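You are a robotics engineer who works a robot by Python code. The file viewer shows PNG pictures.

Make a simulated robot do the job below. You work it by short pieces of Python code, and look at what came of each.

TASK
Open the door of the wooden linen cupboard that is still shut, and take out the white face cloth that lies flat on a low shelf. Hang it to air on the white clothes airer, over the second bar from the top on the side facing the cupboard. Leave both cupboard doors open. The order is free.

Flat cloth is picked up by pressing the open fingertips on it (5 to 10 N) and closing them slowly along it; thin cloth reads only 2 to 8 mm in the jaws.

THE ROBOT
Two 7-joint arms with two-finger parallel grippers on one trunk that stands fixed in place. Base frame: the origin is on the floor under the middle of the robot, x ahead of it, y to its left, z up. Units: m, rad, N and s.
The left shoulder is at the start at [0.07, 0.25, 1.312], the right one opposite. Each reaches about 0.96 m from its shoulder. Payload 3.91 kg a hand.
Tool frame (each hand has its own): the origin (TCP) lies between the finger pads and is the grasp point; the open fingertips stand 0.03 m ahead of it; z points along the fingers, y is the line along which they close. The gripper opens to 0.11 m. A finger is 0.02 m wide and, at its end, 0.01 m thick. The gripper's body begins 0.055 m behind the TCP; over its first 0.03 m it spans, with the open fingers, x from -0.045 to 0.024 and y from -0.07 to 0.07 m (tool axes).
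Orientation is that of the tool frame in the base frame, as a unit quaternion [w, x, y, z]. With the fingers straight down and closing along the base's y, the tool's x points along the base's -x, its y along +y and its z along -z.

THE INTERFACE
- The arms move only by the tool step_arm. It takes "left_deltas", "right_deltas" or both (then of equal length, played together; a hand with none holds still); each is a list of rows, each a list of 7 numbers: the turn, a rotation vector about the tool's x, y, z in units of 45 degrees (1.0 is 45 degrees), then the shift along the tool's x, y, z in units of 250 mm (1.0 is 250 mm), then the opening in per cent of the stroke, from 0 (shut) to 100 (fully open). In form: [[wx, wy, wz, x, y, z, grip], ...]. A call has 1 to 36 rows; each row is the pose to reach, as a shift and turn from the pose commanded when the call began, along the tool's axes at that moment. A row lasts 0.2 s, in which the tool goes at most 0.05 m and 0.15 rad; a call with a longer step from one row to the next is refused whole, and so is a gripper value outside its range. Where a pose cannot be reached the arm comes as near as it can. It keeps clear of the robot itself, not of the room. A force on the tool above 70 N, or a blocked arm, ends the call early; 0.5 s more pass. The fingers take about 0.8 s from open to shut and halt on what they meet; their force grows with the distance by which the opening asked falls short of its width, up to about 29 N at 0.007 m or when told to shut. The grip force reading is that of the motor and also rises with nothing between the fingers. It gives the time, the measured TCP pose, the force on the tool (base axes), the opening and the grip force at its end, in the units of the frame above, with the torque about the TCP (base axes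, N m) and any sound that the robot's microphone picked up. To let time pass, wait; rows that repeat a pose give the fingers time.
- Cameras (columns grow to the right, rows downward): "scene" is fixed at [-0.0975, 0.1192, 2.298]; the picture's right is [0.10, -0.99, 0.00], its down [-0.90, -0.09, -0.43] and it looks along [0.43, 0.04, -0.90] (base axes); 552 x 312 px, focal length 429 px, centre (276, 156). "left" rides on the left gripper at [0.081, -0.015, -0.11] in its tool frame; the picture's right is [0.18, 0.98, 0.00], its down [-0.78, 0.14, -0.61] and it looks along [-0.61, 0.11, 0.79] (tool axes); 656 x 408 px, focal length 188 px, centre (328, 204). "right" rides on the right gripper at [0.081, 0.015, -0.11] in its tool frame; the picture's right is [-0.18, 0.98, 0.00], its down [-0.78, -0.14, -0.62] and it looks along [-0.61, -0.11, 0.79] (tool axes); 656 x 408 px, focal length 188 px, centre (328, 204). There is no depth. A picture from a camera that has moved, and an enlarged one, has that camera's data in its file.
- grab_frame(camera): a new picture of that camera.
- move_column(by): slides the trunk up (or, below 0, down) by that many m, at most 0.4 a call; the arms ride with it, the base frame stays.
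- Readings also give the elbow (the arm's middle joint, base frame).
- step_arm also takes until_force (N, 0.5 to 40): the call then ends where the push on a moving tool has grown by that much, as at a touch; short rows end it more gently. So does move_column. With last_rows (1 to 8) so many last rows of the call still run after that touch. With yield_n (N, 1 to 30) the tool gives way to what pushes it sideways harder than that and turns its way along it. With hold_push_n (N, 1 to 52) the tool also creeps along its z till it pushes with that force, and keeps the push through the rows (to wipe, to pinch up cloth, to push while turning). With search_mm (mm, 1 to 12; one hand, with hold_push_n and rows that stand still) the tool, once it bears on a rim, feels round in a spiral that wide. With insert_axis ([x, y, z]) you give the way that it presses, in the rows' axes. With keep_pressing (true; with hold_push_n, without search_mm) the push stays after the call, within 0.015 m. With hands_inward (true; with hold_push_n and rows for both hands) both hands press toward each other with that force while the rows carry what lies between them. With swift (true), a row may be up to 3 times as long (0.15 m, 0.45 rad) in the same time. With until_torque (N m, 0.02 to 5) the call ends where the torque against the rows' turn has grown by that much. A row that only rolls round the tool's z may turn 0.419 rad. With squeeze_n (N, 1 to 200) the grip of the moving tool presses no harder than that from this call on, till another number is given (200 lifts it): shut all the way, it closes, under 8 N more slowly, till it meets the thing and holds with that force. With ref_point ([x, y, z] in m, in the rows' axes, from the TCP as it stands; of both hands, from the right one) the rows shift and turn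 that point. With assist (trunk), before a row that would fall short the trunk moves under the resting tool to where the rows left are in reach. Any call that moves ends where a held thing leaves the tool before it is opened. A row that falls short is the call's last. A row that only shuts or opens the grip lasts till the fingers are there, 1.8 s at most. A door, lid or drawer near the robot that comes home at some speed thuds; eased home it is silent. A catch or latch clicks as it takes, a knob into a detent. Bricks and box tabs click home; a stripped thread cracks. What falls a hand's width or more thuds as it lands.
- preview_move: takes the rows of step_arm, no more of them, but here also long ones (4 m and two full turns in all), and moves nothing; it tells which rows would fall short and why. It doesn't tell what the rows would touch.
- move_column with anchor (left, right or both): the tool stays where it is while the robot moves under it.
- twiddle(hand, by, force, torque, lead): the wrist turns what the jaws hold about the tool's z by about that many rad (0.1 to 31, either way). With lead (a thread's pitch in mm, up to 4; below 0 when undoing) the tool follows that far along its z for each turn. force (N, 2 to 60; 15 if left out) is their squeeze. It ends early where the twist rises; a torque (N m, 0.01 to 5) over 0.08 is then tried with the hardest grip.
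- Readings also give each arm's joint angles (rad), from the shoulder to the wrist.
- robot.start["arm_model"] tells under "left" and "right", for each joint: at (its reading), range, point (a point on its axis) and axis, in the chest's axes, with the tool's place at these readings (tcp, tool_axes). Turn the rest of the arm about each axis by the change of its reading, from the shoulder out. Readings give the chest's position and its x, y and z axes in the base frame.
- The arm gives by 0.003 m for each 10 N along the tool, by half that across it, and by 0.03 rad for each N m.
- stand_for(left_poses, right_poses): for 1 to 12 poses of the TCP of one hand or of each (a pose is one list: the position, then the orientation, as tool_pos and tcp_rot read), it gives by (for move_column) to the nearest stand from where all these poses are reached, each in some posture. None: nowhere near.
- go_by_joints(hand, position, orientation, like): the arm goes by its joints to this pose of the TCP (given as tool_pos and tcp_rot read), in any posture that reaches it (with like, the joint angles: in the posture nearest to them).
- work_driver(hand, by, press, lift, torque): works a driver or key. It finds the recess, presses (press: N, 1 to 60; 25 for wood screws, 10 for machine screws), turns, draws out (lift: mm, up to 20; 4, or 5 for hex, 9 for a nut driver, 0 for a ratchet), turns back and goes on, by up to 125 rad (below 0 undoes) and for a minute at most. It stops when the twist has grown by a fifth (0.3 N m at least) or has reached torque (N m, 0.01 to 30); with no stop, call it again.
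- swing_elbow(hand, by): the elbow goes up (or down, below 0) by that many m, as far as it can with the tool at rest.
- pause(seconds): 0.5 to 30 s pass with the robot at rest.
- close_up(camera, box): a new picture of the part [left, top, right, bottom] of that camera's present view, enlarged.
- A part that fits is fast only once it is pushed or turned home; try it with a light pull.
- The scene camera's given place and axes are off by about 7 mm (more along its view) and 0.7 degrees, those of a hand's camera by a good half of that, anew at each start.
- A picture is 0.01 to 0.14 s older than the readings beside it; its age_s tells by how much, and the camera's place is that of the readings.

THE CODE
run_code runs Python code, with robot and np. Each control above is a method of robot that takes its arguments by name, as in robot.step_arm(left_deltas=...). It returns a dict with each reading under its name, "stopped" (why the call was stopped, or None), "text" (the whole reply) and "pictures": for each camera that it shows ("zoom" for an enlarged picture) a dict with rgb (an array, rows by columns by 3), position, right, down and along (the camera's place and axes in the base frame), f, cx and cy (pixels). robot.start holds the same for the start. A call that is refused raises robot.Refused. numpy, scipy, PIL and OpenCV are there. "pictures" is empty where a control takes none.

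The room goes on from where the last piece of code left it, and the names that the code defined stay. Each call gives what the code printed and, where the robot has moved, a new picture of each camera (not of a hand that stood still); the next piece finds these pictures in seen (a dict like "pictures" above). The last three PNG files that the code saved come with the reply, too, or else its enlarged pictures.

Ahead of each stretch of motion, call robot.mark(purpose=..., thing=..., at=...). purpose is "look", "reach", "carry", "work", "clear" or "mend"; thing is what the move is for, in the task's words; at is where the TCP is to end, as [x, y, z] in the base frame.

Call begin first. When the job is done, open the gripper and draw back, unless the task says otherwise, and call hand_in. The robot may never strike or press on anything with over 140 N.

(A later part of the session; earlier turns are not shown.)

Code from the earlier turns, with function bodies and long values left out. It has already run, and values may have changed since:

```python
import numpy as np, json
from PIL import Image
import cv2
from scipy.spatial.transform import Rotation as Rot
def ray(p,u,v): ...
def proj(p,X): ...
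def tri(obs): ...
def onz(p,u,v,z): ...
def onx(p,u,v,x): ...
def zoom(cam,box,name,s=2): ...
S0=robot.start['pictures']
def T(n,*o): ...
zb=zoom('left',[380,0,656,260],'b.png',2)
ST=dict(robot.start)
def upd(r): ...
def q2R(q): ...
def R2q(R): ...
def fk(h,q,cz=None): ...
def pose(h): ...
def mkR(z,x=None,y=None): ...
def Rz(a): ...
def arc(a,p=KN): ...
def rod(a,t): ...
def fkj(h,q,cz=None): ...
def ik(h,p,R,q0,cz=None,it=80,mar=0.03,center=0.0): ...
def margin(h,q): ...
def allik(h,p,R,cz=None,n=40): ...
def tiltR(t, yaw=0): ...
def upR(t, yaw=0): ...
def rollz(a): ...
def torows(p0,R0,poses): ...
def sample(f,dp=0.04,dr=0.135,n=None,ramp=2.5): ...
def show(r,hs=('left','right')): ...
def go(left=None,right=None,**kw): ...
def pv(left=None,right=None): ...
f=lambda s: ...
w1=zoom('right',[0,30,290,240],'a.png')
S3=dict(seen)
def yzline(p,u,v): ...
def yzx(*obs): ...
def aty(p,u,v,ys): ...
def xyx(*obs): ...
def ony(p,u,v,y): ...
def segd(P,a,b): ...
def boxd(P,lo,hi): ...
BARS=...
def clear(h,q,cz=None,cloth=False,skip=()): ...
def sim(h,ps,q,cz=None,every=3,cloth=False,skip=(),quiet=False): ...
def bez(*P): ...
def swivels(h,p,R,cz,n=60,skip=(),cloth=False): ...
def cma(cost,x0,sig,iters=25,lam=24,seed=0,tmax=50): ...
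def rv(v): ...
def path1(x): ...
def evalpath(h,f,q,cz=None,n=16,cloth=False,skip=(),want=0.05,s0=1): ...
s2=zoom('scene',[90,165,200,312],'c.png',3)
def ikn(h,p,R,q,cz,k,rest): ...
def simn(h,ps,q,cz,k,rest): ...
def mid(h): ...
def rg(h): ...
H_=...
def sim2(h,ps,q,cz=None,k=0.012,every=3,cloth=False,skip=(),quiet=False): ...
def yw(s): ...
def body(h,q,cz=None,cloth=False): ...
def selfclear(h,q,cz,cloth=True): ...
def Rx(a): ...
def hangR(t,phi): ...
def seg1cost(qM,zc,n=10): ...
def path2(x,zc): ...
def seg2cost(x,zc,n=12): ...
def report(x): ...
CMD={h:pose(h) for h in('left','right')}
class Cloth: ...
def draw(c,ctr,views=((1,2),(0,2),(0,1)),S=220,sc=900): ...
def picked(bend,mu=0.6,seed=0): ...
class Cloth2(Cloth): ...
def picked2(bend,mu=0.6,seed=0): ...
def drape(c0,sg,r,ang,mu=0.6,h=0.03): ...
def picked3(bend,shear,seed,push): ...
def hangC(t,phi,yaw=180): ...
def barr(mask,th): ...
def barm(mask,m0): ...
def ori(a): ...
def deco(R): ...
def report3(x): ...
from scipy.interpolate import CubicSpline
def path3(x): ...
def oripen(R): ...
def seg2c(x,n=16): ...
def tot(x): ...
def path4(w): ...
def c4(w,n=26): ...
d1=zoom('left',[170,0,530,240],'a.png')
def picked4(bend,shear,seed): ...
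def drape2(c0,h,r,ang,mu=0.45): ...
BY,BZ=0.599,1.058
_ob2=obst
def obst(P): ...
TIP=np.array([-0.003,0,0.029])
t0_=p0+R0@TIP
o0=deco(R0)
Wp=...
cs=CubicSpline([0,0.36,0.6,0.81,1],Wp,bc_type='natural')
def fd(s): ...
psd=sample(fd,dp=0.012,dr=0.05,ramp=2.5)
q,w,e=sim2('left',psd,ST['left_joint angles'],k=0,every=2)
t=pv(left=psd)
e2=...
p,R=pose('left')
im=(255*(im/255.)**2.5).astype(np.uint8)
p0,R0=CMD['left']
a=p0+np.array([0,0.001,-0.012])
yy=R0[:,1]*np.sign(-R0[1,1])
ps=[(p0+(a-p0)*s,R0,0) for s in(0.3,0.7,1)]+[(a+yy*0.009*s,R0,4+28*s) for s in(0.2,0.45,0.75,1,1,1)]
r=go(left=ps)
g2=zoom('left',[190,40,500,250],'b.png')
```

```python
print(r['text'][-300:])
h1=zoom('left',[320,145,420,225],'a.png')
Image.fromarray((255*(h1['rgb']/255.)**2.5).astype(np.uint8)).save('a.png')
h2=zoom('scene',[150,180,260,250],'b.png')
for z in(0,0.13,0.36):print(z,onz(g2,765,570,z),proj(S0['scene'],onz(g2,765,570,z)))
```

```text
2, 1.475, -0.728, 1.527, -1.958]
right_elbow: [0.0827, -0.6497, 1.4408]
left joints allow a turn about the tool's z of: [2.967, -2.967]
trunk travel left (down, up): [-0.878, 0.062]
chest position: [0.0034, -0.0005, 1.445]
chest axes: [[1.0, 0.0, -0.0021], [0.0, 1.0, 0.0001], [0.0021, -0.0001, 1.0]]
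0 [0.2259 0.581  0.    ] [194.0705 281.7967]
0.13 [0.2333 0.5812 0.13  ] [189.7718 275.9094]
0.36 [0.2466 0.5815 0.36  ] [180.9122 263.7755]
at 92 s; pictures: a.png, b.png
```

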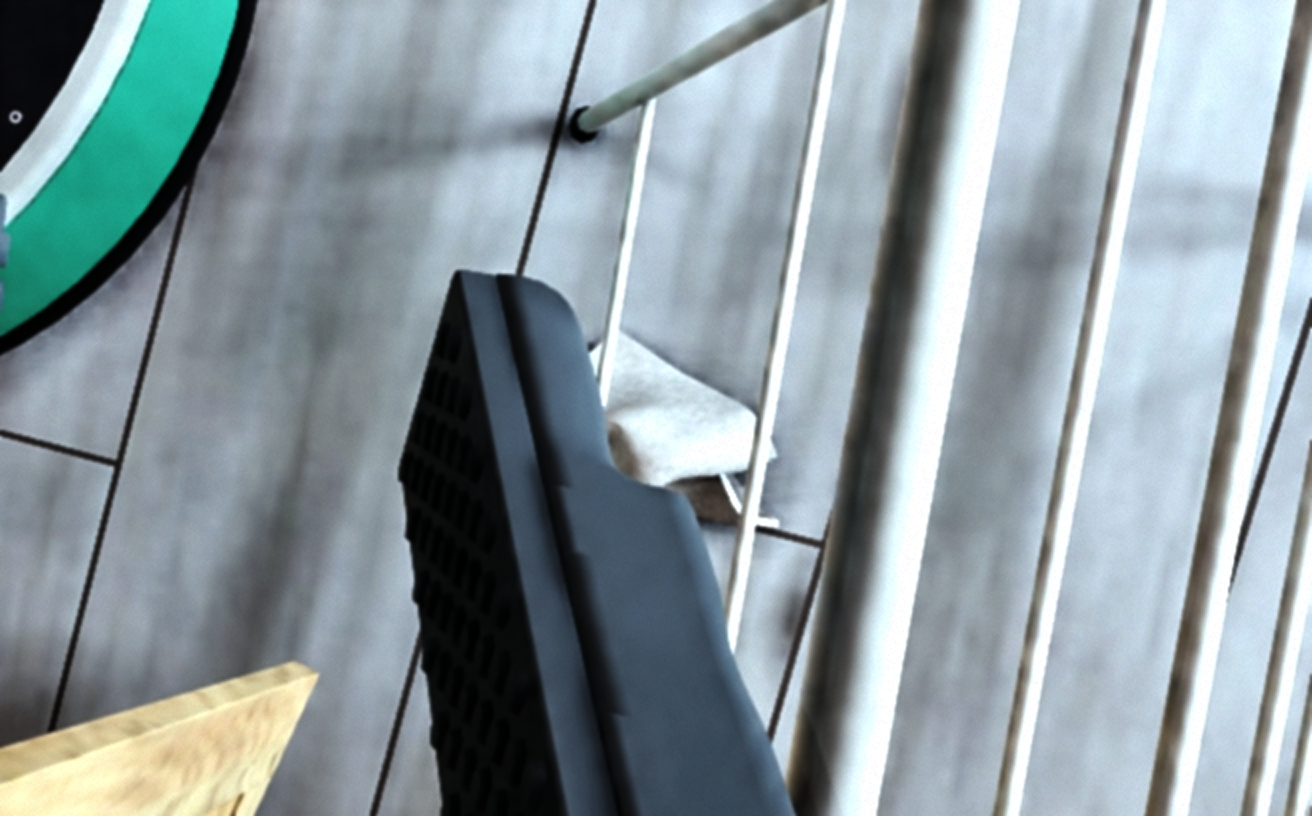

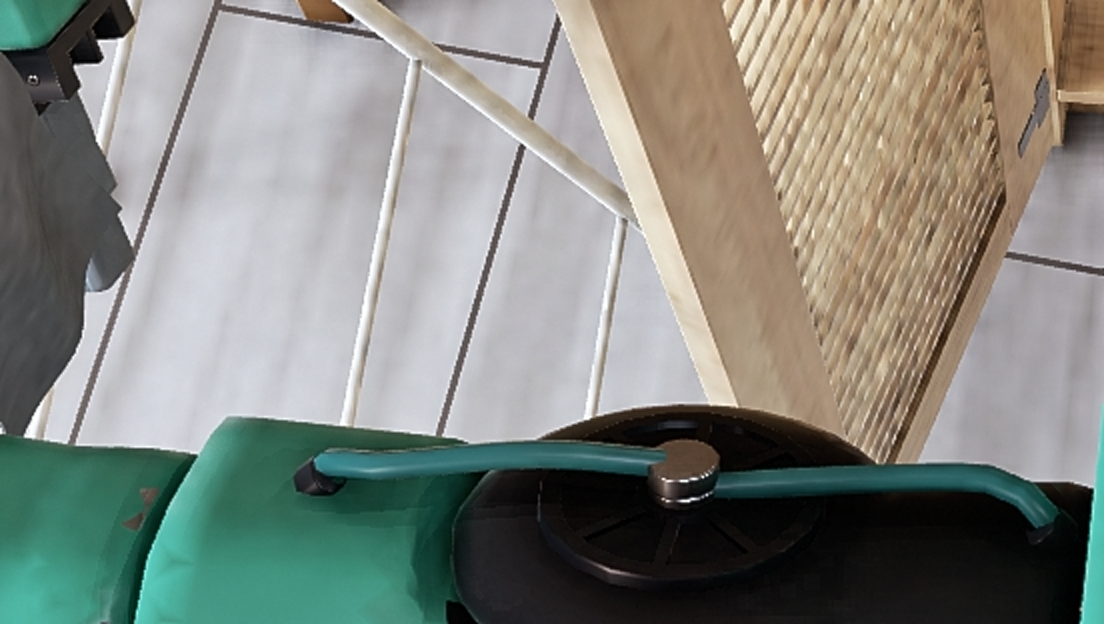

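```python
print('base bottom',onz(g2,603,380,0.02),'top rim',[onz(g2,575,380,z) for z in(0.15,0.2,0.25,0.3)],[onz(g2,365,548,z) for z in(0.15,0.2,0.25,0.3)])
T('estop',(g2,521,288),(d1,283,290),(S3['right'],260,98) ) if False else None
print('low bar',yzx((h1,625,250),(w1,880,640)),yzx((h1,625,250),(zb,520,130)),onx(h1,650,102,0.06),'next',yzx((h1,790,300),(w1,720,565)),onx(h1,833,0,0.06),'foot',onz(h1,583,124,0.01))
for nm,(u,v) in dict(c1=(622,330),c2=(757,413),c3=(777,455),c4=(780,523),e=(590,350),f=(610,430),g=(700,522)).items():print(nm,onz(h1,u,v,0.005))
print('ldoor corner',onz(h1,318,675,0.08),onz(h1,300,662,0.08))
```

```text
base bottom [-0.0451  0.2722  0.02  ] top rim [array([-0.0043,  0.2636,  0.15  ]), array([0.0098, 0.2786, 0.2   ]), array([0.0239, 0.2937, 0.25  ]), array([0.0381, 0.3087, 0.3   ])] [array([ 0.2884, -0.0423,  0.15  ]), array([ 0.2888, -0.0128,  0.2   ]), array([0.2891, 0.0166, 0.25  ]), array([0.2894, 0.0461, 0.3   ])]
low bar (array([0.5324, 0.1254]), [0.0, -0.0]) (array([0.5317, 0.1086]), [0.0, -0.0]) [0.06   0.5325 0.1218] next (array([0.6152, 0.3564]), [0.0, -0.0]) [0.06   0.6118 0.3547] foot [0.0533 0.4896 0.01  ]
c1 [0.1739 0.533  0.005 ]
c2 [0.2129 0.6207 0.005 ]
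c3 [0.2363 0.6365 0.005 ]
c4 [0.2766 0.645  0.005 ]
e [0.1886 0.5158 0.005 ]
f [0.2355 0.5358 0.005 ]
g [0.2832 0.5983 0.005 ]
ldoor corner [0.409  0.3918 0.08  ] [0.4031 0.3797 0.08  ]
at 92 s; pictures: none, as the robot has not moved
```

```python
np.set_printoptions(precision=3,suppress=True,linewidth=190)
BARS[:]=[(0.518,1.29),(0.597,1.058),(0.683,0.828),(0.765,0.593),(0.848,0.357),(0.93,0.122),(0.94,1.285),(0.856,1.056),(0.775,0.827),(0.694,0.592),(0.613,0.356),(0.532,0.123)]
_ob3=obst
def obst(P):
    D=_ob3(P);D['tubes']=np.min([segd(P,[x,ya,0],[x,yb,1.32]) for x in(0.052,0.655) for ya,yb in((0.97,0.507),(0.487,0.95))],0)-0.009
    rr=np.hypot(P[:,0],P[:,1]);D['base']=np.hypot(np.maximum(0,rr-0.285),np.maximum(0,P[:,2]-0.21))
    D['column']=boxd(P,[-0.2,-0.08,0],[0.0,0.08,1.7]);return D
for yaw in(90,60):
  for zc in(0.62,0.75):
    print('floor',yaw,zc);swivels('left',[0.24,0.51,0.03],upR(50,yaw),zc,n=30)
```

```text
floor 90 0.62
   [ 1.01  0.89 -2.49  1.8   0.53 -1.46  0.14] el [0.282 0.553 0.468] (0.038, 'cam', 'bars')
   [ 0.55  1.07 -1.83  1.8   0.3  -1.59 -0.16] el [0.175 0.591 0.438] (0.011, 'elbow', 'bars')
   [ 0.05  1.05 -1.18  1.8   0.1  -1.65 -0.42] el [0.088 0.588 0.406] (-0.026, 'elbow', 'tubes')
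   [-0.29  0.91 -0.69  1.8  -0.11 -1.65 -0.67] el [0.01  0.557 0.37 ] (-0.009, 'elbow', 'tubes')
   [-0.29 -0.35  0.69  1.8  -0.91 -0.87 -1.91] el [-0.025  0.125  0.251] (-0.047, 'fore', 'base')
   [ 0.97 -0.37  2.42  1.8   0.81 -0.41  1.48] el [0.372 0.117 0.395] (0.038, 'cam', 'bars')
   [ 2.8   2.27  2.54  1.8  -0.15 -1.64 -0.73] el [-0.004  0.547  0.362] (0.005, 'elbow', 'tubes')
   [ 1.04  0.87 -2.54  1.8  -2.59  1.44 -2.97] el [0.291 0.547 0.47 ] (0.038, 'cam', 'bars')
   [-0.47  0.67 -0.32  1.8   2.81  1.58  2.18] el [-0.059  0.493  0.329] (0.038, 'cam', 'bars')
   [-0.53  0.4  -0.05  1.8   2.61  1.46  1.92] el [-0.101  0.405  0.292] (0.038, 'cam', 'bars')
   [-0.4  -0.19  0.49  1.8   2.29  1.03  1.39] el [-0.067  0.182  0.25 ] (-0.045, 'fore', 'base')
   [ 0.97 -0.37  2.42  1.8  -2.33  0.41 -1.66] el [0.372 0.117 0.395] (0.038, 'cam', 'bars')
floor 90 0.75
   [ 0.78  0.62 -2.51  1.32  0.64 -1.22  0.19] el [0.293 0.471 0.503] (0.038, 'cam', 'bars')
   [ 0.02  0.77 -1.14  1.32 -0.03 -1.42 -0.45] el [0.084 0.517 0.452] (0.038, 'cam', 'bars')
   [-0.19  0.65 -0.72  1.32 -0.26 -1.39 -0.67] el [0.022 0.482 0.427] (0.038, 'cam', 'bars')
   [ 0.61 -0.36  2.15  1.32  1.67 -0.19  0.84] el [0.28  0.126 0.433] (0.038, 'cam', 'bars')
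   [ 2.94  2.5   2.45  1.32 -0.27 -1.38 -0.68] el [0.017 0.479 0.426] (0.038, 'cam', 'bars')
   [ 0.79  0.6  -2.54  1.32 -2.49  1.21 -2.94] el [0.297 0.468 0.503] (0.038, 'cam', 'bars')
   [-0.23  0.61 -0.63  1.32  2.83  1.37  2.42] el [0.008 0.47  0.421] (0.038, 'cam', 'bars')
   [-0.09 -0.33  0.92  1.32  1.86  0.57  1.56] el [0.045 0.135 0.368] (-0.0, 'fore', 'base')
   [ 0.59 -0.37  2.1   1.32 -1.41  0.16 -2.33] el [0.271 0.121 0.43 ] (0.038, 'cam', 'bars')
   [ 0.77 -0.21  2.49  1.32 -1.73  0.41 -2.32] el [0.333 0.177 0.458] (0.038, 'cam', 'bars')
   [2.91 2.54 2.53 1.32 2.82 1.37 2.41] el [0.006 0.468 0.42 ] (0.038, 'cam', 'bars')
floor 60 0.62
   [ 0.92  0.95 -2.54  1.85  0.01 -1.51 -0.06] el [0.25  0.57  0.462] (0.029, 'cam', 'bars')
   [-0.07  1.13 -1.23  1.85 -0.32 -1.42 -0.6 ] el [0.063 0.604 0.432] (-0.044, 'elbow', 'tubes')
   [-0.49  0.97 -0.64  1.85 -0.45 -1.32 -0.86] el [-0.027  0.574  0.404] (0.016, 'elbow', 'tubes')
   [ 0.9  -0.27  2.5   1.85  0.65 -0.99  1.28] el [0.363 0.153 0.366] (0.029, 'cam', 'bars')
   [ 2.65  2.18  2.51  1.85 -0.46 -1.31 -0.87] el [-0.029  0.572  0.404] (0.018, 'elbow', 'tubes')
   [-0.05  1.13 -1.25  1.85  2.83  1.42  2.55] el [0.066 0.604 0.433] (-0.043, 'elbow', 'tubes')
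   [-0.46  0.99 -0.69  1.85  2.7   1.33  2.3 ] el [-0.019  0.578  0.407] (0.007, 'elbow', 'tubes')
   [-0.6   0.86 -0.44  1.85  2.63  1.25  2.14] el [-0.068  0.546  0.388] (0.029, 'cam', 'bars')
   [-0.69  0.65 -0.2   1.85  2.55  1.13  1.93] el [-0.12   0.489  0.361] (0.029, 'cam', 'bars')
   [-0.69  0.18  0.21  1.85  2.48  0.82  1.43] el [-0.166  0.326  0.304] (0.025, 'fore', 'base')
   [-0.54 -0.2   0.55  1.85  2.62  0.57  0.86] el [-0.119  0.182  0.273] (-0.044, 'fore', 'base')
   [2.64 2.18 2.53 1.85 2.68 1.31 2.26] el [-0.032  0.571  0.402] (0.021, 'elbow', 'tubes')
floor 60 0.75
   [ 0.69  0.67 -2.52  1.37  0.12 -1.31  0.09] el [0.261 0.491 0.494] (0.029, 'cam', 'bars')
   [-0.29  0.75 -0.8   1.37 -0.58 -1.12 -0.74] el [-0.004  0.511  0.455] (0.029, 'cam', 'bars')
   [-0.43  0.6  -0.47  1.37 -0.72 -1.   -0.92] el [-0.054  0.468  0.437] (0.029, 'cam', 'bars')
   [-0.51  0.31 -0.04  1.37 -0.91 -0.76 -1.21] el [-0.1    0.371  0.408] (0.029, 'cam', 'bars')
   [-0.37 -0.17  0.62  1.37 -1.01 -0.3  -1.82] el [-0.06   0.194  0.375] (0.0, 'fore', 'base')
   [-0.19 -0.34  0.99  1.37 -0.27 -0.12 -2.88] el [0.008 0.132 0.372] (-0.018, 'elbow', 'column')
   [-0.15 -0.37  1.07  1.37  0.11 -0.11  2.97] el [0.024 0.123 0.373] (-0.021, 'elbow', 'column')
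   [ 2.94  2.35  2.18  1.37 -0.52 -1.16 -0.66] el [0.021 0.524 0.462] (0.029, 'cam', 'bars')
   [ 0.63 -0.25  2.38  1.37  0.91 -0.77  1.1 ] el [0.288 0.165 0.426] (0.029, 'cam', 'bars')
   [ 2.76  2.48  2.54  1.37 -0.66 -1.05 -0.84] el [-0.034  0.488  0.445] (0.029, 'cam', 'bars')
   [-0.21 -0.33  0.95  1.37  2.68  0.13  0.48] el [-0.     0.137  0.372] (-0.013, 'elbow', 'column')
at 92 s; pictures: none, as the robot has not moved
```

```python
ZC=ST['chest position'][2];qN=np.array(ST['left_joint angles'])
# posture for lowering: pre-grasp at trunk 0.75
RL=upR(48,90);qL,e,pts=ik('left',np.array([0.25,0.425,0.115]),RL,[-0.4,0.4,-0.3,1.4,-0.5,-1.3,-0.9],0.75);print(qL,e,pts[3],[clear('left',qL,z) for z in(0.75,1.0,1.2,ZC)])
# lift off the bar by rows
p0,R0=CMD['left'];oN=deco(R0);oN[0]%=360
def lift(pe,oe):
    B=bez(p0,p0-0.07*R0[:,2],[0.30,0.66,1.19],pe);return lambda s:(B(s),ori(oN+(np.array(oe)-oN)*s*s),32)
def segcost(qa,qb,n=8,want=0.06,zc=None):
    zc=zc or ZC;pen=0;pa=fkj('left',qa,zc)[0];pb=fkj('left',qb,zc)[0];pp=pa
    for s in np.linspace(0,1,n+1)[1:]:
        q=qa+(qb-qa)*s;t,R,pts,J=fkj('left',q,zc)
        pen+=30*max(0,want-clear('left',q,zc)[0])+30*max(0,0.06-selfclear('left',q,zc,False))
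        pen+=20*max(0,segd(t[None],pa,pb)[0]-0.14)+20*max(0,min(pa[2],pb[2])-0.025-t[2])+np.linalg.norm(t-pp);pp=t
    return pen+0.25*np.linalg.norm(qb-qa)+20*np.maximum(0,0.12-margin('left',qb)).sum()
psl=sample(lift([0.24,0.71,1.21],[170,5,22]),dp=0.03,dr=0.1);qU,w,e=sim2('left',psl,qN,k=0,every=2);print(w,e)
def ex(x): return segcost(qU,x[:7],n=10,want=0.055)+segcost(x[:7],x[7:14],n=10)+segcost(x[7:14],qL,n=10)
best=None
for sd,x0 in enumerate([np.r_[-0.9,0.9,0.6,1.9,1.6,-1.2,0, -0.9,0.2,0.2,1.3,0.3,-0.8,-0.6],np.r_[-1.0,0.6,0.9,1.9,1.2,-1.0,0, -0.8,0.3,0.0,0.9,0.0,-0.6,-0.6]]):
    b=cma(ex,x0,[.15,.3,.3,.2,.4,.3,.3]*2,iters=200,lam=30,tmax=110,seed=sd);print(b)
    if best is None or b[0]<best[0]:best=b
XE=best[1]
def rep(Q,zc=None,cloth=False,n=6):
    zc=zc or ZC
    for qa,qb in zip(Q[:-1],Q[1:]):
        for s in np.linspace(0,1,n+1)[1:]:
            q=qa+(qb-qa)*s;t,R,pts,J=fkj('left',q,zc);print(np.round(q,2),t,R[:,2].round(2),pts[3],clear('left',q,zc,cloth),round(selfclear('left',q,zc,cloth),3))
        print()
rep([qU,XE[:7],XE[7:14],qL])
```

```text
[-0.414  0.403 -0.32   1.693 -0.53  -1.561 -1.033] 5.738304097013476e-07 [-0.063  0.401  0.403] [(0.044, 'wrist', 'base'), (0.075, 'body', 'ldoor'), (0.075, 'body', 'ldoor'), (0.075, 'body', 'ldoor')]
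0 [0.304 0.556 1.078] [ 0.89  1.53 -1.46  1.7   1.84 -1.58 -0.01] el [0.099 0.649 1.424] 0.0001 (0.015, 'wrist', 'cloths')
2 [0.316 0.578 1.113] [ 0.94  1.55 -1.41  1.67  1.84 -1.67 -0.04] el [0.092 0.65  1.432] 0.0 (0.022, 'body', 'cloths')
4 [0.309 0.616 1.151] [ 0.98  1.63 -1.37  1.67  1.81 -1.73 -0.11] el [0.068 0.651 1.451] 0.0 (0.047, 'body', 'cloths')
6 [0.288 0.657 1.181] [ 1.    1.73 -1.35  1.68  1.75 -1.73 -0.2 ] el [0.034 0.648 1.473] 0.0 (0.064, 'body', 'cloths')
8 [0.256 0.696 1.204] [ 1.01  1.85 -1.35  1.72  1.68 -1.67 -0.31] el [-0.008  0.64   1.498] 0.0 (0.089, 'body', 'cloths')
10 [0.24 0.71 1.21] [ 1.01  1.91 -1.37  1.74  1.65 -1.61 -0.36] el [-0.027  0.634  1.51 ] 0.0001 (0.099, 'body', 'cloths')
(0.015, 'wrist', 'cloths') 7.472023576833911e-05
(np.float64(11.092984428618019), array([-0.798,  1.847, -0.292,  1.524,  1.674, -1.879,  0.51 , -0.907,  0.539, -0.419,  1.366, -0.537, -1.323, -1.098]))
(np.float64(7.716000791825661), array([-1.043,  1.637, -0.647,  1.423,  1.703, -1.585,  0.273, -0.797,  0.2  , -0.174,  0.98 ,  0.526, -0.418, -0.686]))
[ 0.67  1.87 -1.25  1.69  1.66 -1.61 -0.25] [0.208 0.717 1.176] [-0.57  0.   -0.82] [0.012 0.638 1.526] (0.107, 'body', 'cloths') 0.201
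[ 0.33  1.82 -1.13  1.64  1.67 -1.6  -0.15] [0.166 0.722 1.14 ] [-0.74  0.01 -0.68] [0.05  0.642 1.525] (0.109, 'upper', 'tubes') 0.201
[-0.02  1.77 -1.01  1.58  1.67 -1.6  -0.04] [0.11  0.724 1.107] [-0.86  0.   -0.51] [0.08  0.645 1.509] (0.08, 'body', 'bar2') 0.201
[-0.36  1.73 -0.89  1.53  1.68 -1.59  0.06] [0.038 0.724 1.085] [-0.95 -0.02 -0.31] [0.097 0.648 1.485] (0.065, 'body', 'bar2') 0.203
[-0.7   1.68 -0.77  1.48  1.69 -1.59  0.17] [-0.046  0.723  1.081] [-0.99 -0.04 -0.1 ] [0.099 0.649 1.46 ] (0.055, 'body', 'tubes') 0.206
[-1.04  1.64 -0.65  1.42  1.7  -1.59  0.27] [-0.137  0.723  1.101] [-0.99 -0.08  0.11] [0.089 0.65  1.439] (0.057, 'wrist', 'tubes') 0.21

[-1.    1.4  -0.57  1.35  1.51 -1.39  0.11] [-0.188  0.697  0.992] [-0.98 -0.06 -0.17] [0.011 0.642 1.388] (0.025, 'upper', 'tubes') 0.225
[-0.96  1.16 -0.49  1.28  1.31 -1.2  -0.05] [-0.22   0.651  0.887] [-0.9  -0.06 -0.42] [-0.06   0.613  1.334] (0.023, 'upper', 'tubes') 0.245
[-0.92  0.92 -0.41  1.2   1.11 -1.   -0.21] [-0.235  0.587  0.792] [-0.77 -0.08 -0.63] [-0.118  0.563  1.279] (0.052, 'upper', 'tubes') 0.269
[-0.88  0.68 -0.33  1.13  0.92 -0.81 -0.37] [-0.236  0.506  0.711] [-0.6  -0.1  -0.79] [-0.162  0.496  1.229] (0.097, 'upper', 'tubes') 0.256
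[-0.84  0.44 -0.25  1.05  0.72 -0.61 -0.53] [-0.225  0.408  0.648] [-0.42 -0.11 -0.9 ] [-0.189  0.416  1.187] (0.125, 'upper', 'column') 0.179
[-0.8   0.2  -0.17  0.98  0.53 -0.42 -0.69] [-0.202  0.295  0.605] [-0.24 -0.13 -0.96] [-0.198  0.326  1.156] (0.125, 'upper', 'column') 0.093

[-0.73  0.23 -0.2   1.1   0.35 -0.61 -0.74] [-0.125  0.305  0.604] [-0.27 -0.08 -0.96] [-0.177  0.339  1.142] (0.125, 'upper', 'column') 0.101
[-0.67  0.27 -0.22  1.22  0.17 -0.8  -0.8 ] [-0.048  0.324  0.615] [-0.28  0.03 -0.96] [-0.156  0.351  1.129] (0.125, 'upper', 'column') 0.112
[-0.61  0.3  -0.25  1.34 -0.   -0.99 -0.86] [0.031 0.35  0.639] [-0.25  0.2  -0.95] [-0.133  0.364  1.119] (0.125, 'upper', 'column') 0.124
[-0.54  0.34 -0.27  1.46 -0.18 -1.18 -0.92] [0.11  0.379 0.679] [-0.18  0.39 -0.9 ] [-0.11   0.376  1.11 ] (0.125, 'upper', 'column') 0.134
[-0.48  0.37 -0.3   1.57 -0.35 -1.37 -0.98] [0.186 0.405 0.737] [-0.09  0.58 -0.81] [-0.086  0.389  1.103] (0.125, 'upper', 'column') 0.131
[-0.41  0.4  -0.32  1.69 -0.53 -1.56 -1.03] [0.25  0.425 0.81 ] [-0.    0.74 -0.67] [-0.063  0.401  1.098] (0.075, 'body', 'ldoor') 0.119
at 92 s; pictures: none, as the robot has not moved
```

```python
print('post top',[ (z,onz(s2,618,712,z)) for z in(1.29,1.30,1.32)],'bar end',onz(s2,622,690,1.29),onz(s2,690,400,1.29))
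_ob4=obst
def obst(P):
    D=_ob4(P);D['tubes']=np.min([segd(P,[x,ya,0],[x,yb,1.305]) for x in(0.052,0.655) for ya,yb in((0.97,0.512),(0.487,0.945))],0)-0.009;return D
psl=sample(lift([0.27,0.68,1.21],[170,5,22]),dp=0.03,dr=0.1);qU,w,e=sim2('left',psl,qN,k=0,quiet=True);print(qU,w,e)
def ikj(p,o,q,j1=None,zc=None):
    q=np.array(q,float)
    for _ in range(8):
        if j1 is not None:q[0]=j1
        q,e,pts=ik('left',np.array(p),ori(o),q,zc or ZC)
    return q
Q1=ikj([0.18,0.73,1.2],[150,0,10],[-1.05,1.4,0.6,1.7,1.6,-1.6,-0.3],-1.05)
Q2=ikj([-0.17,0.66,1.08],[150,0,10],[-1.05,0.6,0.6,1.9,1.4,-1.4,-0.3],-1.05)
print(Q1,Q2)
def ex(x): return segcost(qU,x[:7],n=6,want=0.055)+segcost(x[:7],x[7:14],n=12,want=0.045)+segcost(x[7:14],x[14:21],n=8)+segcost(x[14:21],qL,n=6)
def segcost(qa,qb,n=8,want=0.06,zc=None):
    zc=zc or ZC;pen=0;pa=fkj('left',qa,zc)[0];pb=fkj('left',qb,zc)[0];pp=pa
    for s in np.linspace(0,1,n+1)[1:]:
        q=qa+(qb-qa)*s;t,R,pts,J=fkj('left',q,zc)
        pen+=30*max(0,want-clear('left',q,zc)[0])+30*max(0,0.06-selfclear('left',q,zc,False))
        pen+=20*max(0,segd(t[None],pa,pb)[0]-0.14)+20*max(0,min(pa[2],pb[2])-0.025-t[2])+np.linalg.norm(t-pp);pp=t
    return pen+0.25*np.linalg.norm(qb-qa)+20*np.maximum(0,0.08-margin('left',qb)).sum()
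x0=np.r_[Q1,Q2,[-0.85,0.35,-0.1,1.5,0.2,-1.1,-0.7]];print(ex(x0))
b=cma(ex,x0,[.03,.12,.15,.12,.2,.15,.2]*3,iters=200,lam=30,tmax=150,seed=1);print(b);XE=b[1]
rep([qU,XE[:7],XE[7:14],XE[14:21],qL])
```

```text
post top [(1.29, array([0.036, 0.511, 1.29 ])), (1.3, array([0.035, 0.507, 1.3  ])), (1.32, array([0.032, 0.5  , 1.32 ]))] bar end [0.044 0.512 1.29 ] [0.152 0.515 1.29 ]
[ 1.025  1.852 -1.333  1.782  1.645 -1.653 -0.256] (0.015, 'wrist', 'cloths') 7.458640418154916e-05
[-1.05   0.904  1.248  1.878  1.16  -1.87  -0.89 ] [-1.055  0.072  1.435  1.903  0.879 -1.634 -1.689]
17.43603343836113
(np.float64(3.4323169003693055), array([-1.065,  1.464,  0.924,  1.458,  1.301, -1.877, -0.568, -1.054,  0.102,  1.059,  1.787,  0.833, -1.49 , -1.26 , -0.784,  0.279,  0.389,  1.191,  0.333, -1.084, -0.988]))
[ 0.68  1.79 -0.96  1.73  1.59 -1.69 -0.31] [0.313 0.691 1.231] [-0.4   0.1  -0.91] [0.034 0.644 1.507] (0.082, 'body', 'cloths') 0.195
[ 0.33  1.72 -0.58  1.67  1.53 -1.73 -0.36] [0.352 0.692 1.234] [-0.4   0.17 -0.9 ] [0.068 0.647 1.498] (0.076, 'body', 'cloths') 0.194
[-0.02  1.66 -0.2   1.62  1.47 -1.77 -0.41] [0.374 0.692 1.223] [-0.4   0.18 -0.9 ] [0.089 0.649 1.476] (0.069, 'body', 'cloths') 0.192
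[-0.37  1.59  0.17  1.57  1.42 -1.8  -0.46] [0.376 0.703 1.208] [-0.41  0.17 -0.9 ] [0.091 0.65  1.45 ] (0.08, 'upper', 'tubes') 0.192
[-0.72  1.53  0.55  1.51  1.36 -1.84 -0.52] [0.356 0.728 1.197] [-0.43  0.15 -0.89] [0.077 0.65  1.429] (0.066, 'upper', 'tubes') 0.191
[-1.07  1.46  0.92  1.46  1.3  -1.88 -0.57] [0.317 0.767 1.201] [-0.47  0.13 -0.87] [0.051 0.65  1.422] (0.059, 'upper', 'tubes') 0.191

[-1.06  1.24  0.95  1.51  1.22 -1.81 -0.68] [0.234 0.781 1.149] [-0.42  0.06 -0.91] [-0.027  0.633  1.379] (0.042, 'upper', 'tubes') 0.202
[-1.06  1.01  0.97  1.57  1.14 -1.75 -0.8 ] [0.15  0.777 1.099] [-0.36 -0.   -0.93] [-0.099  0.598  1.338] (0.056, 'upper', 'tubes') 0.214
[-1.06  0.78  0.99  1.62  1.07 -1.68 -0.91] [0.069 0.755 1.052] [-0.3  -0.05 -0.95] [-0.163  0.544  1.302] (0.057, 'body', 'bars') 0.227
[-1.06  0.56  1.01  1.68  0.99 -1.62 -1.03] [-0.008  0.718  1.01 ] [-0.25 -0.08 -0.96] [-0.214  0.475  1.273] (0.055, 'body', 'tubes') 0.241
[-1.06  0.33  1.04  1.73  0.91 -1.55 -1.14] [-0.078  0.665  0.974] [-0.22 -0.09 -0.97] [-0.251  0.395  1.252] (0.07, 'body', 'tubes') 0.177
[-1.05  0.1   1.06  1.79  0.83 -1.49 -1.26] [-0.139  0.6    0.945] [-0.19 -0.1  -0.98] [-0.271  0.308  1.241] (0.096, 'wrist', 'tubes') 0.113

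[-1.01  0.13  0.95  1.69  0.75 -1.42 -1.21] [-0.138  0.592  0.893] [-0.25 -0.11 -0.96] [-0.259  0.318  1.225] (0.08, 'wrist', 'tubes') 0.114
[-0.96  0.16  0.84  1.59  0.67 -1.35 -1.17] [-0.137  0.581  0.844] [-0.31 -0.11 -0.95] [-0.246  0.329  1.21 ] (0.067, 'wrist', 'tubes') 0.115
[-0.92  0.19  0.72  1.49  0.58 -1.29 -1.12] [-0.138  0.569  0.8  ] [-0.37 -0.09 -0.92] [-0.232  0.339  1.196] (0.062, 'wrist', 'tubes') 0.118
[-0.87  0.22  0.61  1.39  0.5  -1.22 -1.08] [-0.14   0.557  0.761] [-0.43 -0.06 -0.9 ] [-0.218  0.348  1.183] (0.066, 'wrist', 'tubes') 0.121
[-0.83  0.25  0.5   1.29  0.42 -1.15 -1.03] [-0.143  0.548  0.728] [-0.48 -0.01 -0.88] [-0.203  0.358  1.172] (0.08, 'wrist', 'tubes') 0.125
[-0.78  0.28  0.39  1.19  0.33 -1.08 -0.99] [-0.148  0.542  0.699] [-0.53  0.05 -0.85] [-0.188  0.367  1.161] (0.098, 'wrist', 'tubes') 0.131

[-0.72  0.3   0.27  1.27  0.19 -1.16 -1.  ] [-0.078  0.53   0.696] [-0.52  0.16 -0.84] [-0.168  0.373  1.147] (0.1, 'wrist', 'tubes') 0.134
[-0.66  0.32  0.15  1.36  0.05 -1.24 -1.  ] [-0.007  0.516  0.701] [-0.49  0.29 -0.82] [-0.148  0.379  1.134] (0.101, 'cam', 'tubes') 0.139
[-0.6   0.34  0.03  1.44 -0.1  -1.32 -1.01] [0.063 0.499 0.715] [-0.41  0.42 -0.81] [-0.127  0.384  1.123] (0.112, 'cam', 'tubes') 0.144
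[-0.54  0.36 -0.08  1.53 -0.24 -1.4  -1.02] [0.131 0.479 0.738] [-0.3   0.55 -0.78] [-0.106  0.39   1.113] (0.125, 'upper', 'column') 0.15
[-0.48  0.38 -0.2   1.61 -0.39 -1.48 -1.03] [0.194 0.454 0.77 ] [-0.16  0.66 -0.73] [-0.084  0.395  1.105] (0.119, 'body', 'ldoor') 0.148
[-0.41  0.4  -0.32  1.69 -0.53 -1.56 -1.03] [0.25  0.425 0.81 ] [-0.    0.74 -0.67] [-0.063  0.401  1.098] (0.075, 'body', 'ldoor') 0.119
at 92 s; pictures: none, as the robot has not moved
```

```python
def handclear(q,zc,cloth=False):
    P,r,nm=body('left',q,zc,cloth);m=np.array([n!='upper' for n in nm]);return min((d[m]-r[m]).min() for d in obst(P).values())
def ex(x):
    c=segcost(qU,x[:7],n=6,want=0.055)+segcost(x[:7],x[7:14],n=10,want=0.042)
    for s in np.linspace(0.2,1,8):c+=30*max(0,0.08-handclear(x[:7]+(x[7:14]-x[:7])*s,ZC))
    t,R,pts,J=fkj('left',x[7:14],ZC)
    return c+20*max(0,t[0]+0.13)+20*max(0,pts[5][0]+0.10)+np.linalg.norm(t-[-0.1,0.45,0.85])+0.2*np.linalg.norm(x[7:14]-qL)
psl=sample(lift([0.27,0.69,1.22],[165,5,20]),dp=0.028,dr=0.1);qU,w,e=sim2('left',psl,qN,k=0,quiet=True);print(qU,w,e)
b=cma(ex,XE[:14],[.02,.08,.1,.1,.1,.1,.15]*2,iters=200,lam=24,tmax=70,seed=1);print(b);XF=b[1]
rep([qU,XF[:7],XF[7:14]])
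t=pv(left=psl)
if 'short' not in t:
    robot.mark(purpose='mend',thing='white face cloth fallen to the floor',at=[float(v) for v in psl[-1][0]])
    r=go(left=psl)
    p=seen['left'] if False else r['pictures']['left'];u,v=proj(p,[0.25,0.54,0]);print(u,v)
    i1=zoom('left',[int(u-55),int(v-45),int(u+55),int(v+45)],'a.png')
    Image.fromarray((255*(i1['rgb']/255.)**2.5).astype(np.uint8)).save('a.png')
```

```text
[ 1.039  1.873 -1.323  1.782  1.628 -1.643 -0.359] (0.015, 'wrist', 'cloths') 6.984536742766324e-05
(np.float64(2.5985841278495787), array([-1.069,  1.584,  0.675,  1.567,  1.59 , -1.921, -0.891, -1.042,  0.187,  1.416,  1.741,  1.182, -1.815, -1.19 ]))
[ 0.69  1.82 -0.99  1.75  1.62 -1.69 -0.45] [0.296 0.691 1.235] [-0.42  0.08 -0.91] [0.023 0.641 1.517] (0.077, 'body', 'cloths') 0.199
[ 0.34  1.78 -0.66  1.71  1.62 -1.74 -0.54] [0.322 0.682 1.233] [-0.47  0.12 -0.87] [0.06  0.644 1.516] (0.076, 'body', 'cloths') 0.199
[-0.01  1.73 -0.32  1.67  1.61 -1.78 -0.62] [0.338 0.669 1.217] [-0.52  0.12 -0.84] [0.088 0.646 1.501] (0.066, 'body', 'bars') 0.2
[-0.37  1.68  0.01  1.64  1.6  -1.83 -0.71] [0.341 0.66  1.195] [-0.57  0.09 -0.81] [0.103 0.648 1.479] (0.058, 'wrist', 'cloths') 0.201
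[-0.72  1.63  0.34  1.6   1.6  -1.87 -0.8 ] [0.329 0.658 1.173] [-0.63  0.05 -0.78] [0.103 0.649 1.456] (0.058, 'wrist', 'cloths') 0.204
[-1.07  1.58  0.67  1.57  1.59 -1.92 -0.89] [0.305 0.667 1.159] [-0.68 -0.01 -0.74] [0.092 0.65  1.44 ] (0.071, 'body', 'cloths') 0.207

[-1.06  1.35  0.8   1.6   1.52 -1.9  -0.94] [0.256 0.685 1.14 ] [-0.55 -0.14 -0.82] [0.011 0.644 1.397] (0.046, 'upper', 'tubes') 0.212
[-1.06  1.12  0.92  1.63  1.45 -1.89 -0.99] [0.199 0.7   1.123] [-0.41 -0.24 -0.88] [-0.065  0.617  1.356] (0.045, 'upper', 'tubes') 0.217
[-1.06  0.89  1.05  1.65  1.39 -1.87 -1.04] [0.13  0.709 1.107] [-0.26 -0.3  -0.92] [-0.135  0.571  1.318] (0.073, 'upper', 'tubes') 0.222
[-1.05  0.65  1.17  1.68  1.32 -1.85 -1.09] [0.05  0.707 1.092] [-0.12 -0.31 -0.94] [-0.193  0.508  1.286] (0.081, 'finger', 'tubes') 0.228
[-1.05  0.42  1.29  1.71  1.25 -1.83 -1.14] [-0.039  0.688  1.078] [-0.02 -0.28 -0.96] [-0.238  0.431  1.261] (0.092, 'body', 'tubes') 0.205
[-1.04  0.19  1.42  1.74  1.18 -1.81 -1.19] [-0.134  0.649  1.067] [ 0.04 -0.23 -0.97] [-0.266  0.344  1.246] (0.125, 'upper', 'column') 0.139

every row is in reach
t 94.6 stopped None
left tool_pos=[0.2711, 0.6892, 1.2221] tcp_rot=[-0.175, 0.135, 0.975, -0.021] force=[-0.3, -0.2, -0.8] wrist_torque=[0.01, -0.03, 0.0] grip_width=0.0351 finger_force=0.0 joint angles=[1.094, 1.887, -1.346, 1.792, 1.625, -1.665, -0.361] elbow=[-0.02, 0.6376, 1.4909]
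chest [0.0026, -0.0005, 1.4406] [-0.878, 0.062]
["left joints allow a turn about the tool's z of: [2.618, -3.316]"]
Traceback (most recent call last):
  File "code64", line 16, in <module>
    p=seen['left'] if False else r['pictures']['left'];u,v=proj(p,[0.25,0.54,0]);print(u,v)
                                 ~~~~~~~~~~~~~^^^^^^^^
KeyError: 'left'
at 95 s; pictures: scene, left
```

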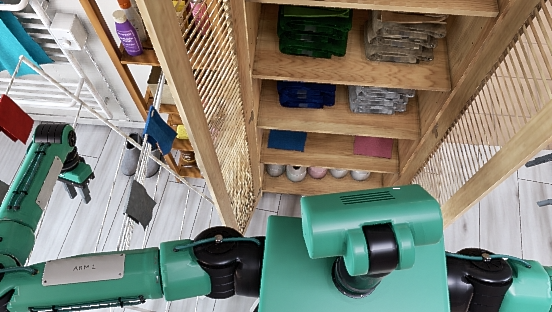

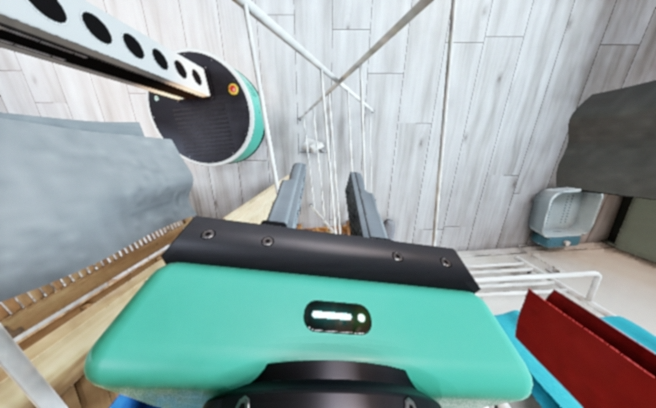

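```python
i1=zoom('left',[265,115,370,180],'a.png')
im=(255*(i1['rgb']/255.)**2.0).astype(np.uint8)
u,v=proj(i1,[0.23,0.56,0]);print(u,v)
crop=im[int(v-200):int(v+200),int(u-300):int(u+300)];Image.fromarray(cv2.resize(crop,None,fx=2,fy=2,interpolation=cv2.INTER_CUBIC)).save('b.png');Image.fromarray(im).save('a.png')
```

```text
605.0262768354015 382.527493674442
at 95 s; pictures: b.png, a.png
```

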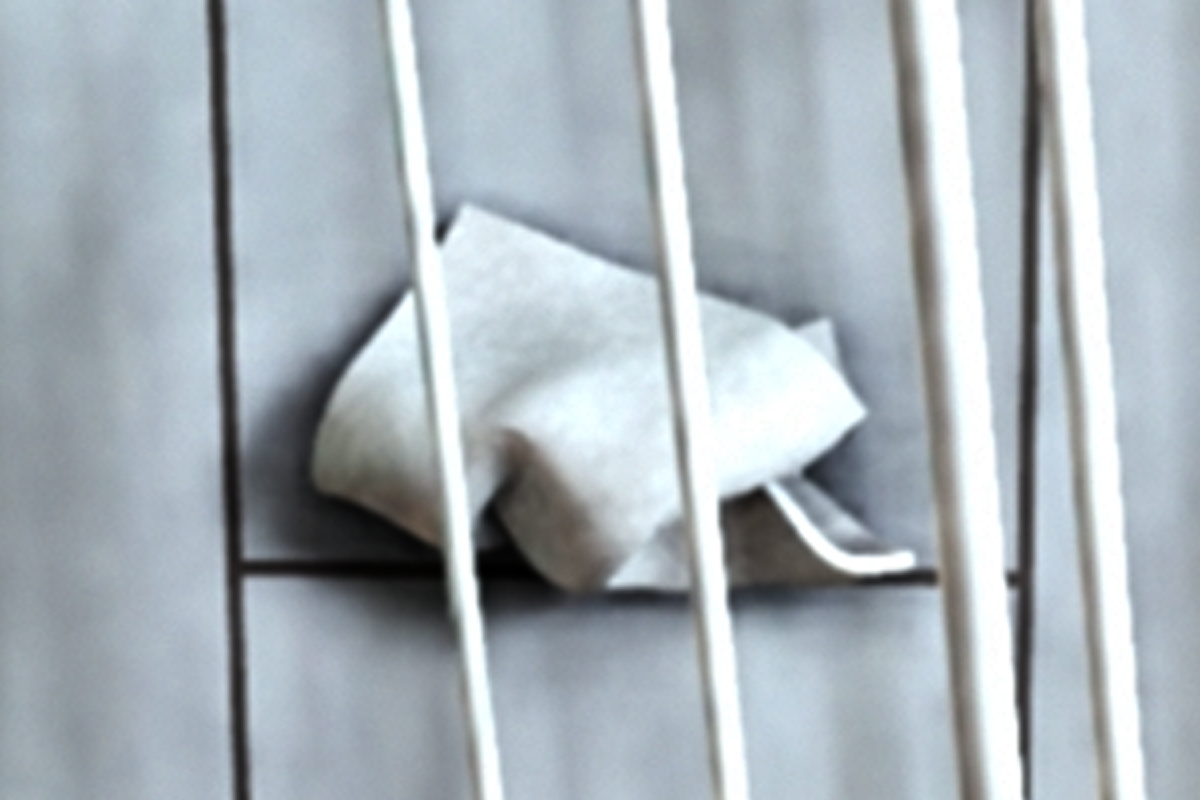

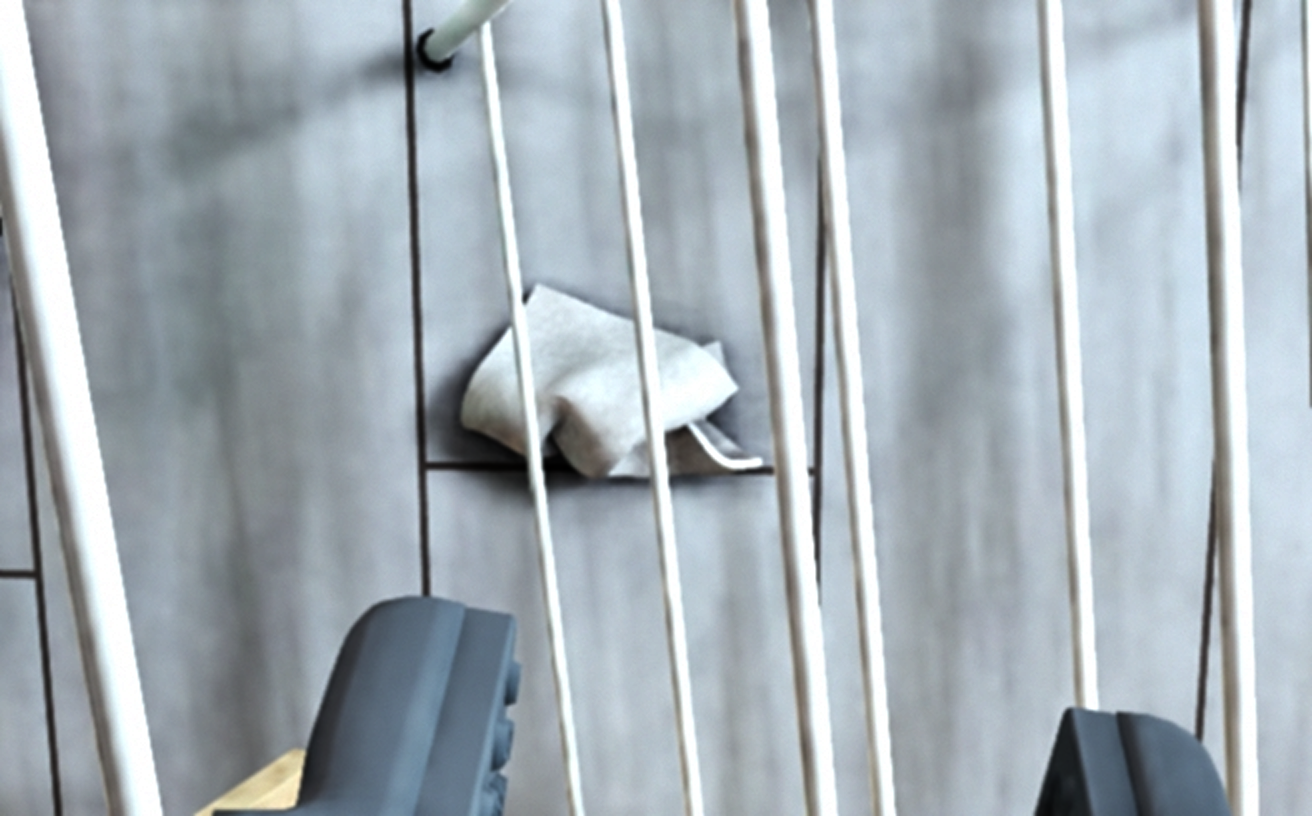

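```python
ZC=ST['chest position'][2]
def gj(q,purpose='mend',thing='white face cloth fallen to the floor',cloth=False):
    p,R,_,_=fkj('left',q)
    robot.mark(purpose=purpose,thing=thing,at=[float(v) for v in p])
    try:
        r=upd(robot.go_by_joints(hand='left',position=[float(v) for v in p],orientation=R2q(R),like=[float(v) for v in q]));show(r,['left']);print('like',q)
        CMD['left']=pose('left');print(clear('left',np.array(ST['left_joint angles']),None,cloth));return r
    except robot.Refused as e:print('refused',e)
qU=np.array(ST['left_joint angles'])
print(min(clear('left',qU+(XF[:7]-qU)*s) for s in np.linspace(0,1,15)))
r=gj(XF[:7])
q1=np.array(ST['left_joint angles'])
rep([q1,XF[7:14]],n=10)
```

```text
(0.054, 'wrist', 'cloths')
t 99.7 stopped None
left tool_pos=[0.3073, 0.6653, 1.1535] tcp_rot=[-0.325, 0.403, 0.84, -0.16] force=[-0.5, -0.3, -0.6] wrist_torque=[-0.01, 0.0, 0.01] grip_width=0.0351 finger_force=0.1 joint angles=[-0.572, 1.567, 0.192, 1.578, 1.576, -1.93, -0.888] elbow=[0.0857, 0.6487, 1.4341]
chest [0.003, -0.0003, 1.4413] [-0.878, 0.062]
[]
like [-1.069  1.584  0.675  1.567  1.59  -1.921 -0.891]
(0.067, 'upper', 'tubes')
[-0.62  1.43  0.31  1.59  1.54 -1.92 -0.92] [0.292 0.655 1.125] [-0.6  -0.1  -0.79] [0.054 0.647 1.389] (0.036, 'upper', 'tubes') 0.21
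[-0.67  1.29  0.44  1.61  1.5  -1.91 -0.95] [0.277 0.648 1.101] [-0.52 -0.19 -0.83] [0.019 0.637 1.349] (0.009, 'upper', 'tubes') 0.213
[-0.71  1.15  0.56  1.63  1.46 -1.9  -0.98] [0.255 0.646 1.082] [-0.43 -0.28 -0.86] [-0.019  0.62   1.314] (-0.001, 'upper', 'tubes') 0.216
[-0.76  1.01  0.68  1.64  1.42 -1.88 -1.01] [0.226 0.649 1.066] [-0.33 -0.34 -0.88] [-0.058  0.597  1.285] (0.014, 'upper', 'tubes') 0.219
[-0.81  0.88  0.8   1.66  1.38 -1.87 -1.04] [0.188 0.654 1.054] [-0.24 -0.39 -0.89] [-0.099  0.567  1.261] (0.036, 'fore', 'tubes') 0.222
[-0.85  0.74  0.93  1.68  1.34 -1.86 -1.07] [0.142 0.661 1.045] [-0.14 -0.4  -0.9 ] [-0.138  0.531  1.244] (0.042, 'fore', 'tubes') 0.225
[-0.9   0.6   1.05  1.69  1.3  -1.85 -1.1 ] [0.085 0.667 1.04 ] [-0.06 -0.39 -0.92] [-0.176  0.491  1.234] (0.035, 'finger', 'tubes') 0.229
[-0.95  0.46  1.17  1.71  1.26 -1.84 -1.13] [0.019 0.668 1.041] [ 0.   -0.36 -0.93] [-0.211  0.445  1.23 ] (0.037, 'finger', 'tubes') 0.212
[-1.    0.32  1.29  1.72  1.22 -1.83 -1.16] [-0.055  0.663  1.048] [ 0.04 -0.3  -0.95] [-0.241  0.396  1.233] (0.083, 'body', 'tubes') 0.174
[-1.04  0.19  1.42  1.74  1.18 -1.81 -1.19] [-0.135  0.649  1.063] [ 0.04 -0.23 -0.97] [-0.266  0.344  1.241] (0.125, 'upper', 'column') 0.139
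at 100 s; pictures: scene, left
```

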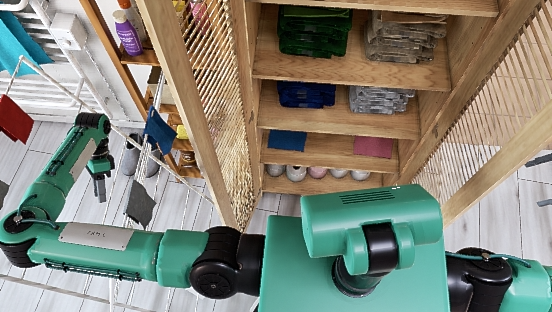

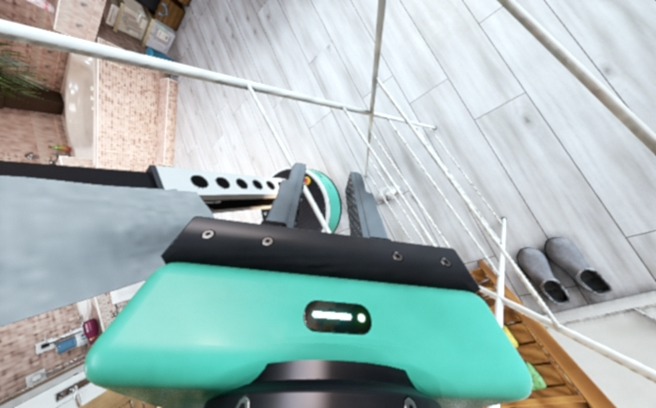

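```python
q1=np.array(ST['left_joint angles']);Z2=ZC+0.058
print([clear('left',q1,z) for z in np.linspace(ZC,Z2,4)])
pS,RS,_,_=fkj('left',q1,Z2);oS=deco(RS);oS[0]%=360;print(pS,oS)
pLs=np.array([0.25,0.425,0.115-0.75+Z2]);oL=np.array([90,0,48.])
def path5(w):
    Wp=np.vstack([np.r_[pS,oS],np.array(w).reshape(-1,6),np.r_[pLs,oL]])
    cs=CubicSpline(np.linspace(0,1,len(Wp)),Wp,bc_type='natural')
    def f(s):
        v=cs(s);return v[:3],ori(v[3:]),32
    return f
def c5(w,n=24):
    f=path5(w);q=q1;pen=0;pp,Rq,_=f(0)
    for s in np.linspace(0,1,n+1)[1:]:
        p,R,g=f(s);qn,e,pts=ik('left',p,R,q,Z2,it=6,mar=0.02)
        pen+=np.linalg.norm(qn-q)*0.2+np.linalg.norm(p-pp)*1.5+Rot.from_matrix(R@Rq.T).magnitude()*0.2;q=qn;pp,Rq=p,R
        pen+=e*50+30*max(0,0.065-clear('left',q,Z2)[0])+30*max(0,0.06-selfclear('left',q,Z2,False))+3*np.maximum(0,0.15-margin('left',q)).sum()
    return pen+3*np.linalg.norm(fkj('left',q,Z2)[2][3][:2]-[-0.07,0.39])
w0=np.r_[0.17,0.75,1.24,125,0,15, -0.03,0.73,1.16,110,-10,5, -0.15,0.58,1.0,100,-5,10, 0.0,0.45,0.87,95,0,30]
print(c5(w0))
b=cma(c5,w0,[.025,.02,.03,12,10,10]*4,iters=300,lam=30,tmax=200,seed=2);print(b);W5=b[1]
ps6=sample(path5(W5));print(len(ps6));print(sim2('left',ps6,q1,Z2,k=0,every=2))
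REST=barr([1,1,1,1,0,0,0],.8);print('prox',sim2('left',ps6,q1,Z2,k=0.5,quiet=True))
REST=H_['mid'];print('mid',sim2('left',ps6,q1,Z2,k=0.006,quiet=True))
```

```text
[(0.067, 'upper', 'tubes'), (0.069, 'body', 'cloths'), (0.069, 'body', 'cloths'), (0.069, 'body', 'cloths')]
[0.302 0.667 1.213] [137.268  31.918  29.32 ]
64.39476551805677
(np.float64(4.199568609203366), array([  0.149,   0.773,   1.213, 115.145, -18.726,  15.233,  -0.044,   0.727,   1.005, 144.483,   9.021,   7.328,  -0.212,   0.582,   0.861, 143.164,  30.338,  38.058,   0.018,   0.458,
         0.819, 110.092,  37.535,  35.371]))
39
0 [0.299 0.669 1.214] [-0.54  1.49  0.25  1.6   1.48 -2.   -0.89] el [0.07  0.649 1.465] 0.0001 (0.068, 'body', 'cloths')
2 [0.277 0.69  1.223] [-0.89  1.32  0.74  1.74  1.22 -2.   -0.97] el [0.01  0.641 1.433] 0.0 (0.069, 'body', 'cloths')
4 [0.247 0.717 1.232] [-0.94  1.1   0.96  1.89  0.96 -1.91 -1.15] el [-0.061  0.613  1.389] 0.0001 (0.071, 'upper', 'tubes')
6 [0.211 0.744 1.235] [-0.98  0.88  1.12  1.97  0.84 -1.7  -1.35] el [-0.128  0.569  1.356] 0.0001 (0.071, 'fore', 'tubes')
8 [0.154 0.772 1.216] [-0.98  0.64  1.24  1.95  0.9  -1.44 -1.62] el [-0.185  0.505  1.321] 0.0001 (0.077, 'fore', 'tubes')
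10 [0.097 0.776 1.163] [-0.98  0.55  1.22  1.85  0.96 -1.39 -1.68] el [-0.204  0.474  1.308] 0.0 (0.089, 'cam', 'tubes')
12 [0.048 0.765 1.104] [-0.98  0.51  1.15  1.74  0.95 -1.43 -1.63] el [-0.209  0.461  1.301] 0.0 (0.074, 'finger', 'tubes')
14 [-0.002  0.746  1.047] [-0.97  0.48  1.07  1.63  0.93 -1.48 -1.56] el [-0.211  0.452  1.294] 0.0 (0.067, 'body', 'tubes')
16 [-0.055  0.722  0.996] [-0.96  0.46  0.99  1.52  0.89 -1.5  -1.52] el [-0.213  0.441  1.287] 0.0 (0.08, 'body', 'tubes')
18 [-0.112  0.692  0.952] [-0.97  0.42  0.89  1.45  0.79 -1.48 -1.48] el [-0.22   0.427  1.284] 0.0 (0.098, 'wrist', 'tubes')
20 [-0.169  0.654  0.913] [-0.98  0.38  0.76  1.4   0.64 -1.44 -1.44] el [-0.227  0.411  1.281] 0.0 (0.079, 'wrist', 'tubes')
22 [-0.21   0.605  0.875] [-0.97  0.33  0.58  1.38  0.4  -1.39 -1.36] el [-0.232  0.391  1.274] 0.0 (0.068, 'wrist', 'tubes')
24 [-0.189  0.548  0.844] [-0.92  0.3   0.37  1.42  0.18 -1.44 -1.3 ] el [-0.222  0.376  1.254] 0.0 (0.076, 'wrist', 'tubes')
26 [-0.125  0.508  0.828] [-0.83  0.3   0.22  1.47  0.07 -1.55 -1.31] el [-0.2    0.374  1.228] 0.0 (0.1, 'cam', 'tubes')
28 [-0.053  0.48   0.82 ] [-0.73  0.31  0.11  1.52 -0.   -1.65 -1.33] el [-0.17   0.374  1.202] 0.0 (0.083, 'cam', 'tubes')
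30 [0.022 0.457 0.82 ] [-0.63  0.32  0.01  1.55 -0.08 -1.71 -1.35] el [-0.138  0.374  1.179] 0.0 (0.112, 'cam', 'tubes')
32 [0.098 0.441 0.826] [-0.54  0.32 -0.09  1.6  -0.19 -1.71 -1.33] el [-0.11   0.375  1.163] 0.0 (0.125, 'upper', 'column')
34 [0.169 0.431 0.841] [-0.49  0.33 -0.17  1.66 -0.35 -1.65 -1.26] el [-0.092  0.377  1.154] 0.0 (0.122, 'wrist', 'ldoor')
36 [0.228 0.426 0.857] [-0.45  0.34 -0.23  1.69 -0.51 -1.56 -1.14] el [-0.078  0.38   1.149] 0.0 (0.091, 'body', 'ldoor')
38 [0.25  0.425 0.864] [-0.43  0.34 -0.26  1.69 -0.58 -1.53 -1.09] el [-0.072  0.38   1.147] 0.0001 (0.075, 'body', 'ldoor')
(array([-0.432,  0.344, -0.255,  1.693, -0.582, -1.527, -1.089]), (0.066, 'body', 'cloths'), np.float64(0.0001916315530068999))
prox (array([-0.465,  0.099, -0.008,  1.693, -0.773, -1.359, -1.298]), (0.057, 'fore', 'tubes'), np.float64(0.0001916315530068999))
mid (array([-0.408,  0.416, -0.336,  1.693, -0.518, -1.569, -1.021]), (0.066, 'body', 'cloths'), np.float64(0.00010655023377897536))
at 100 s; pictures: none, as the robot has not moved
```

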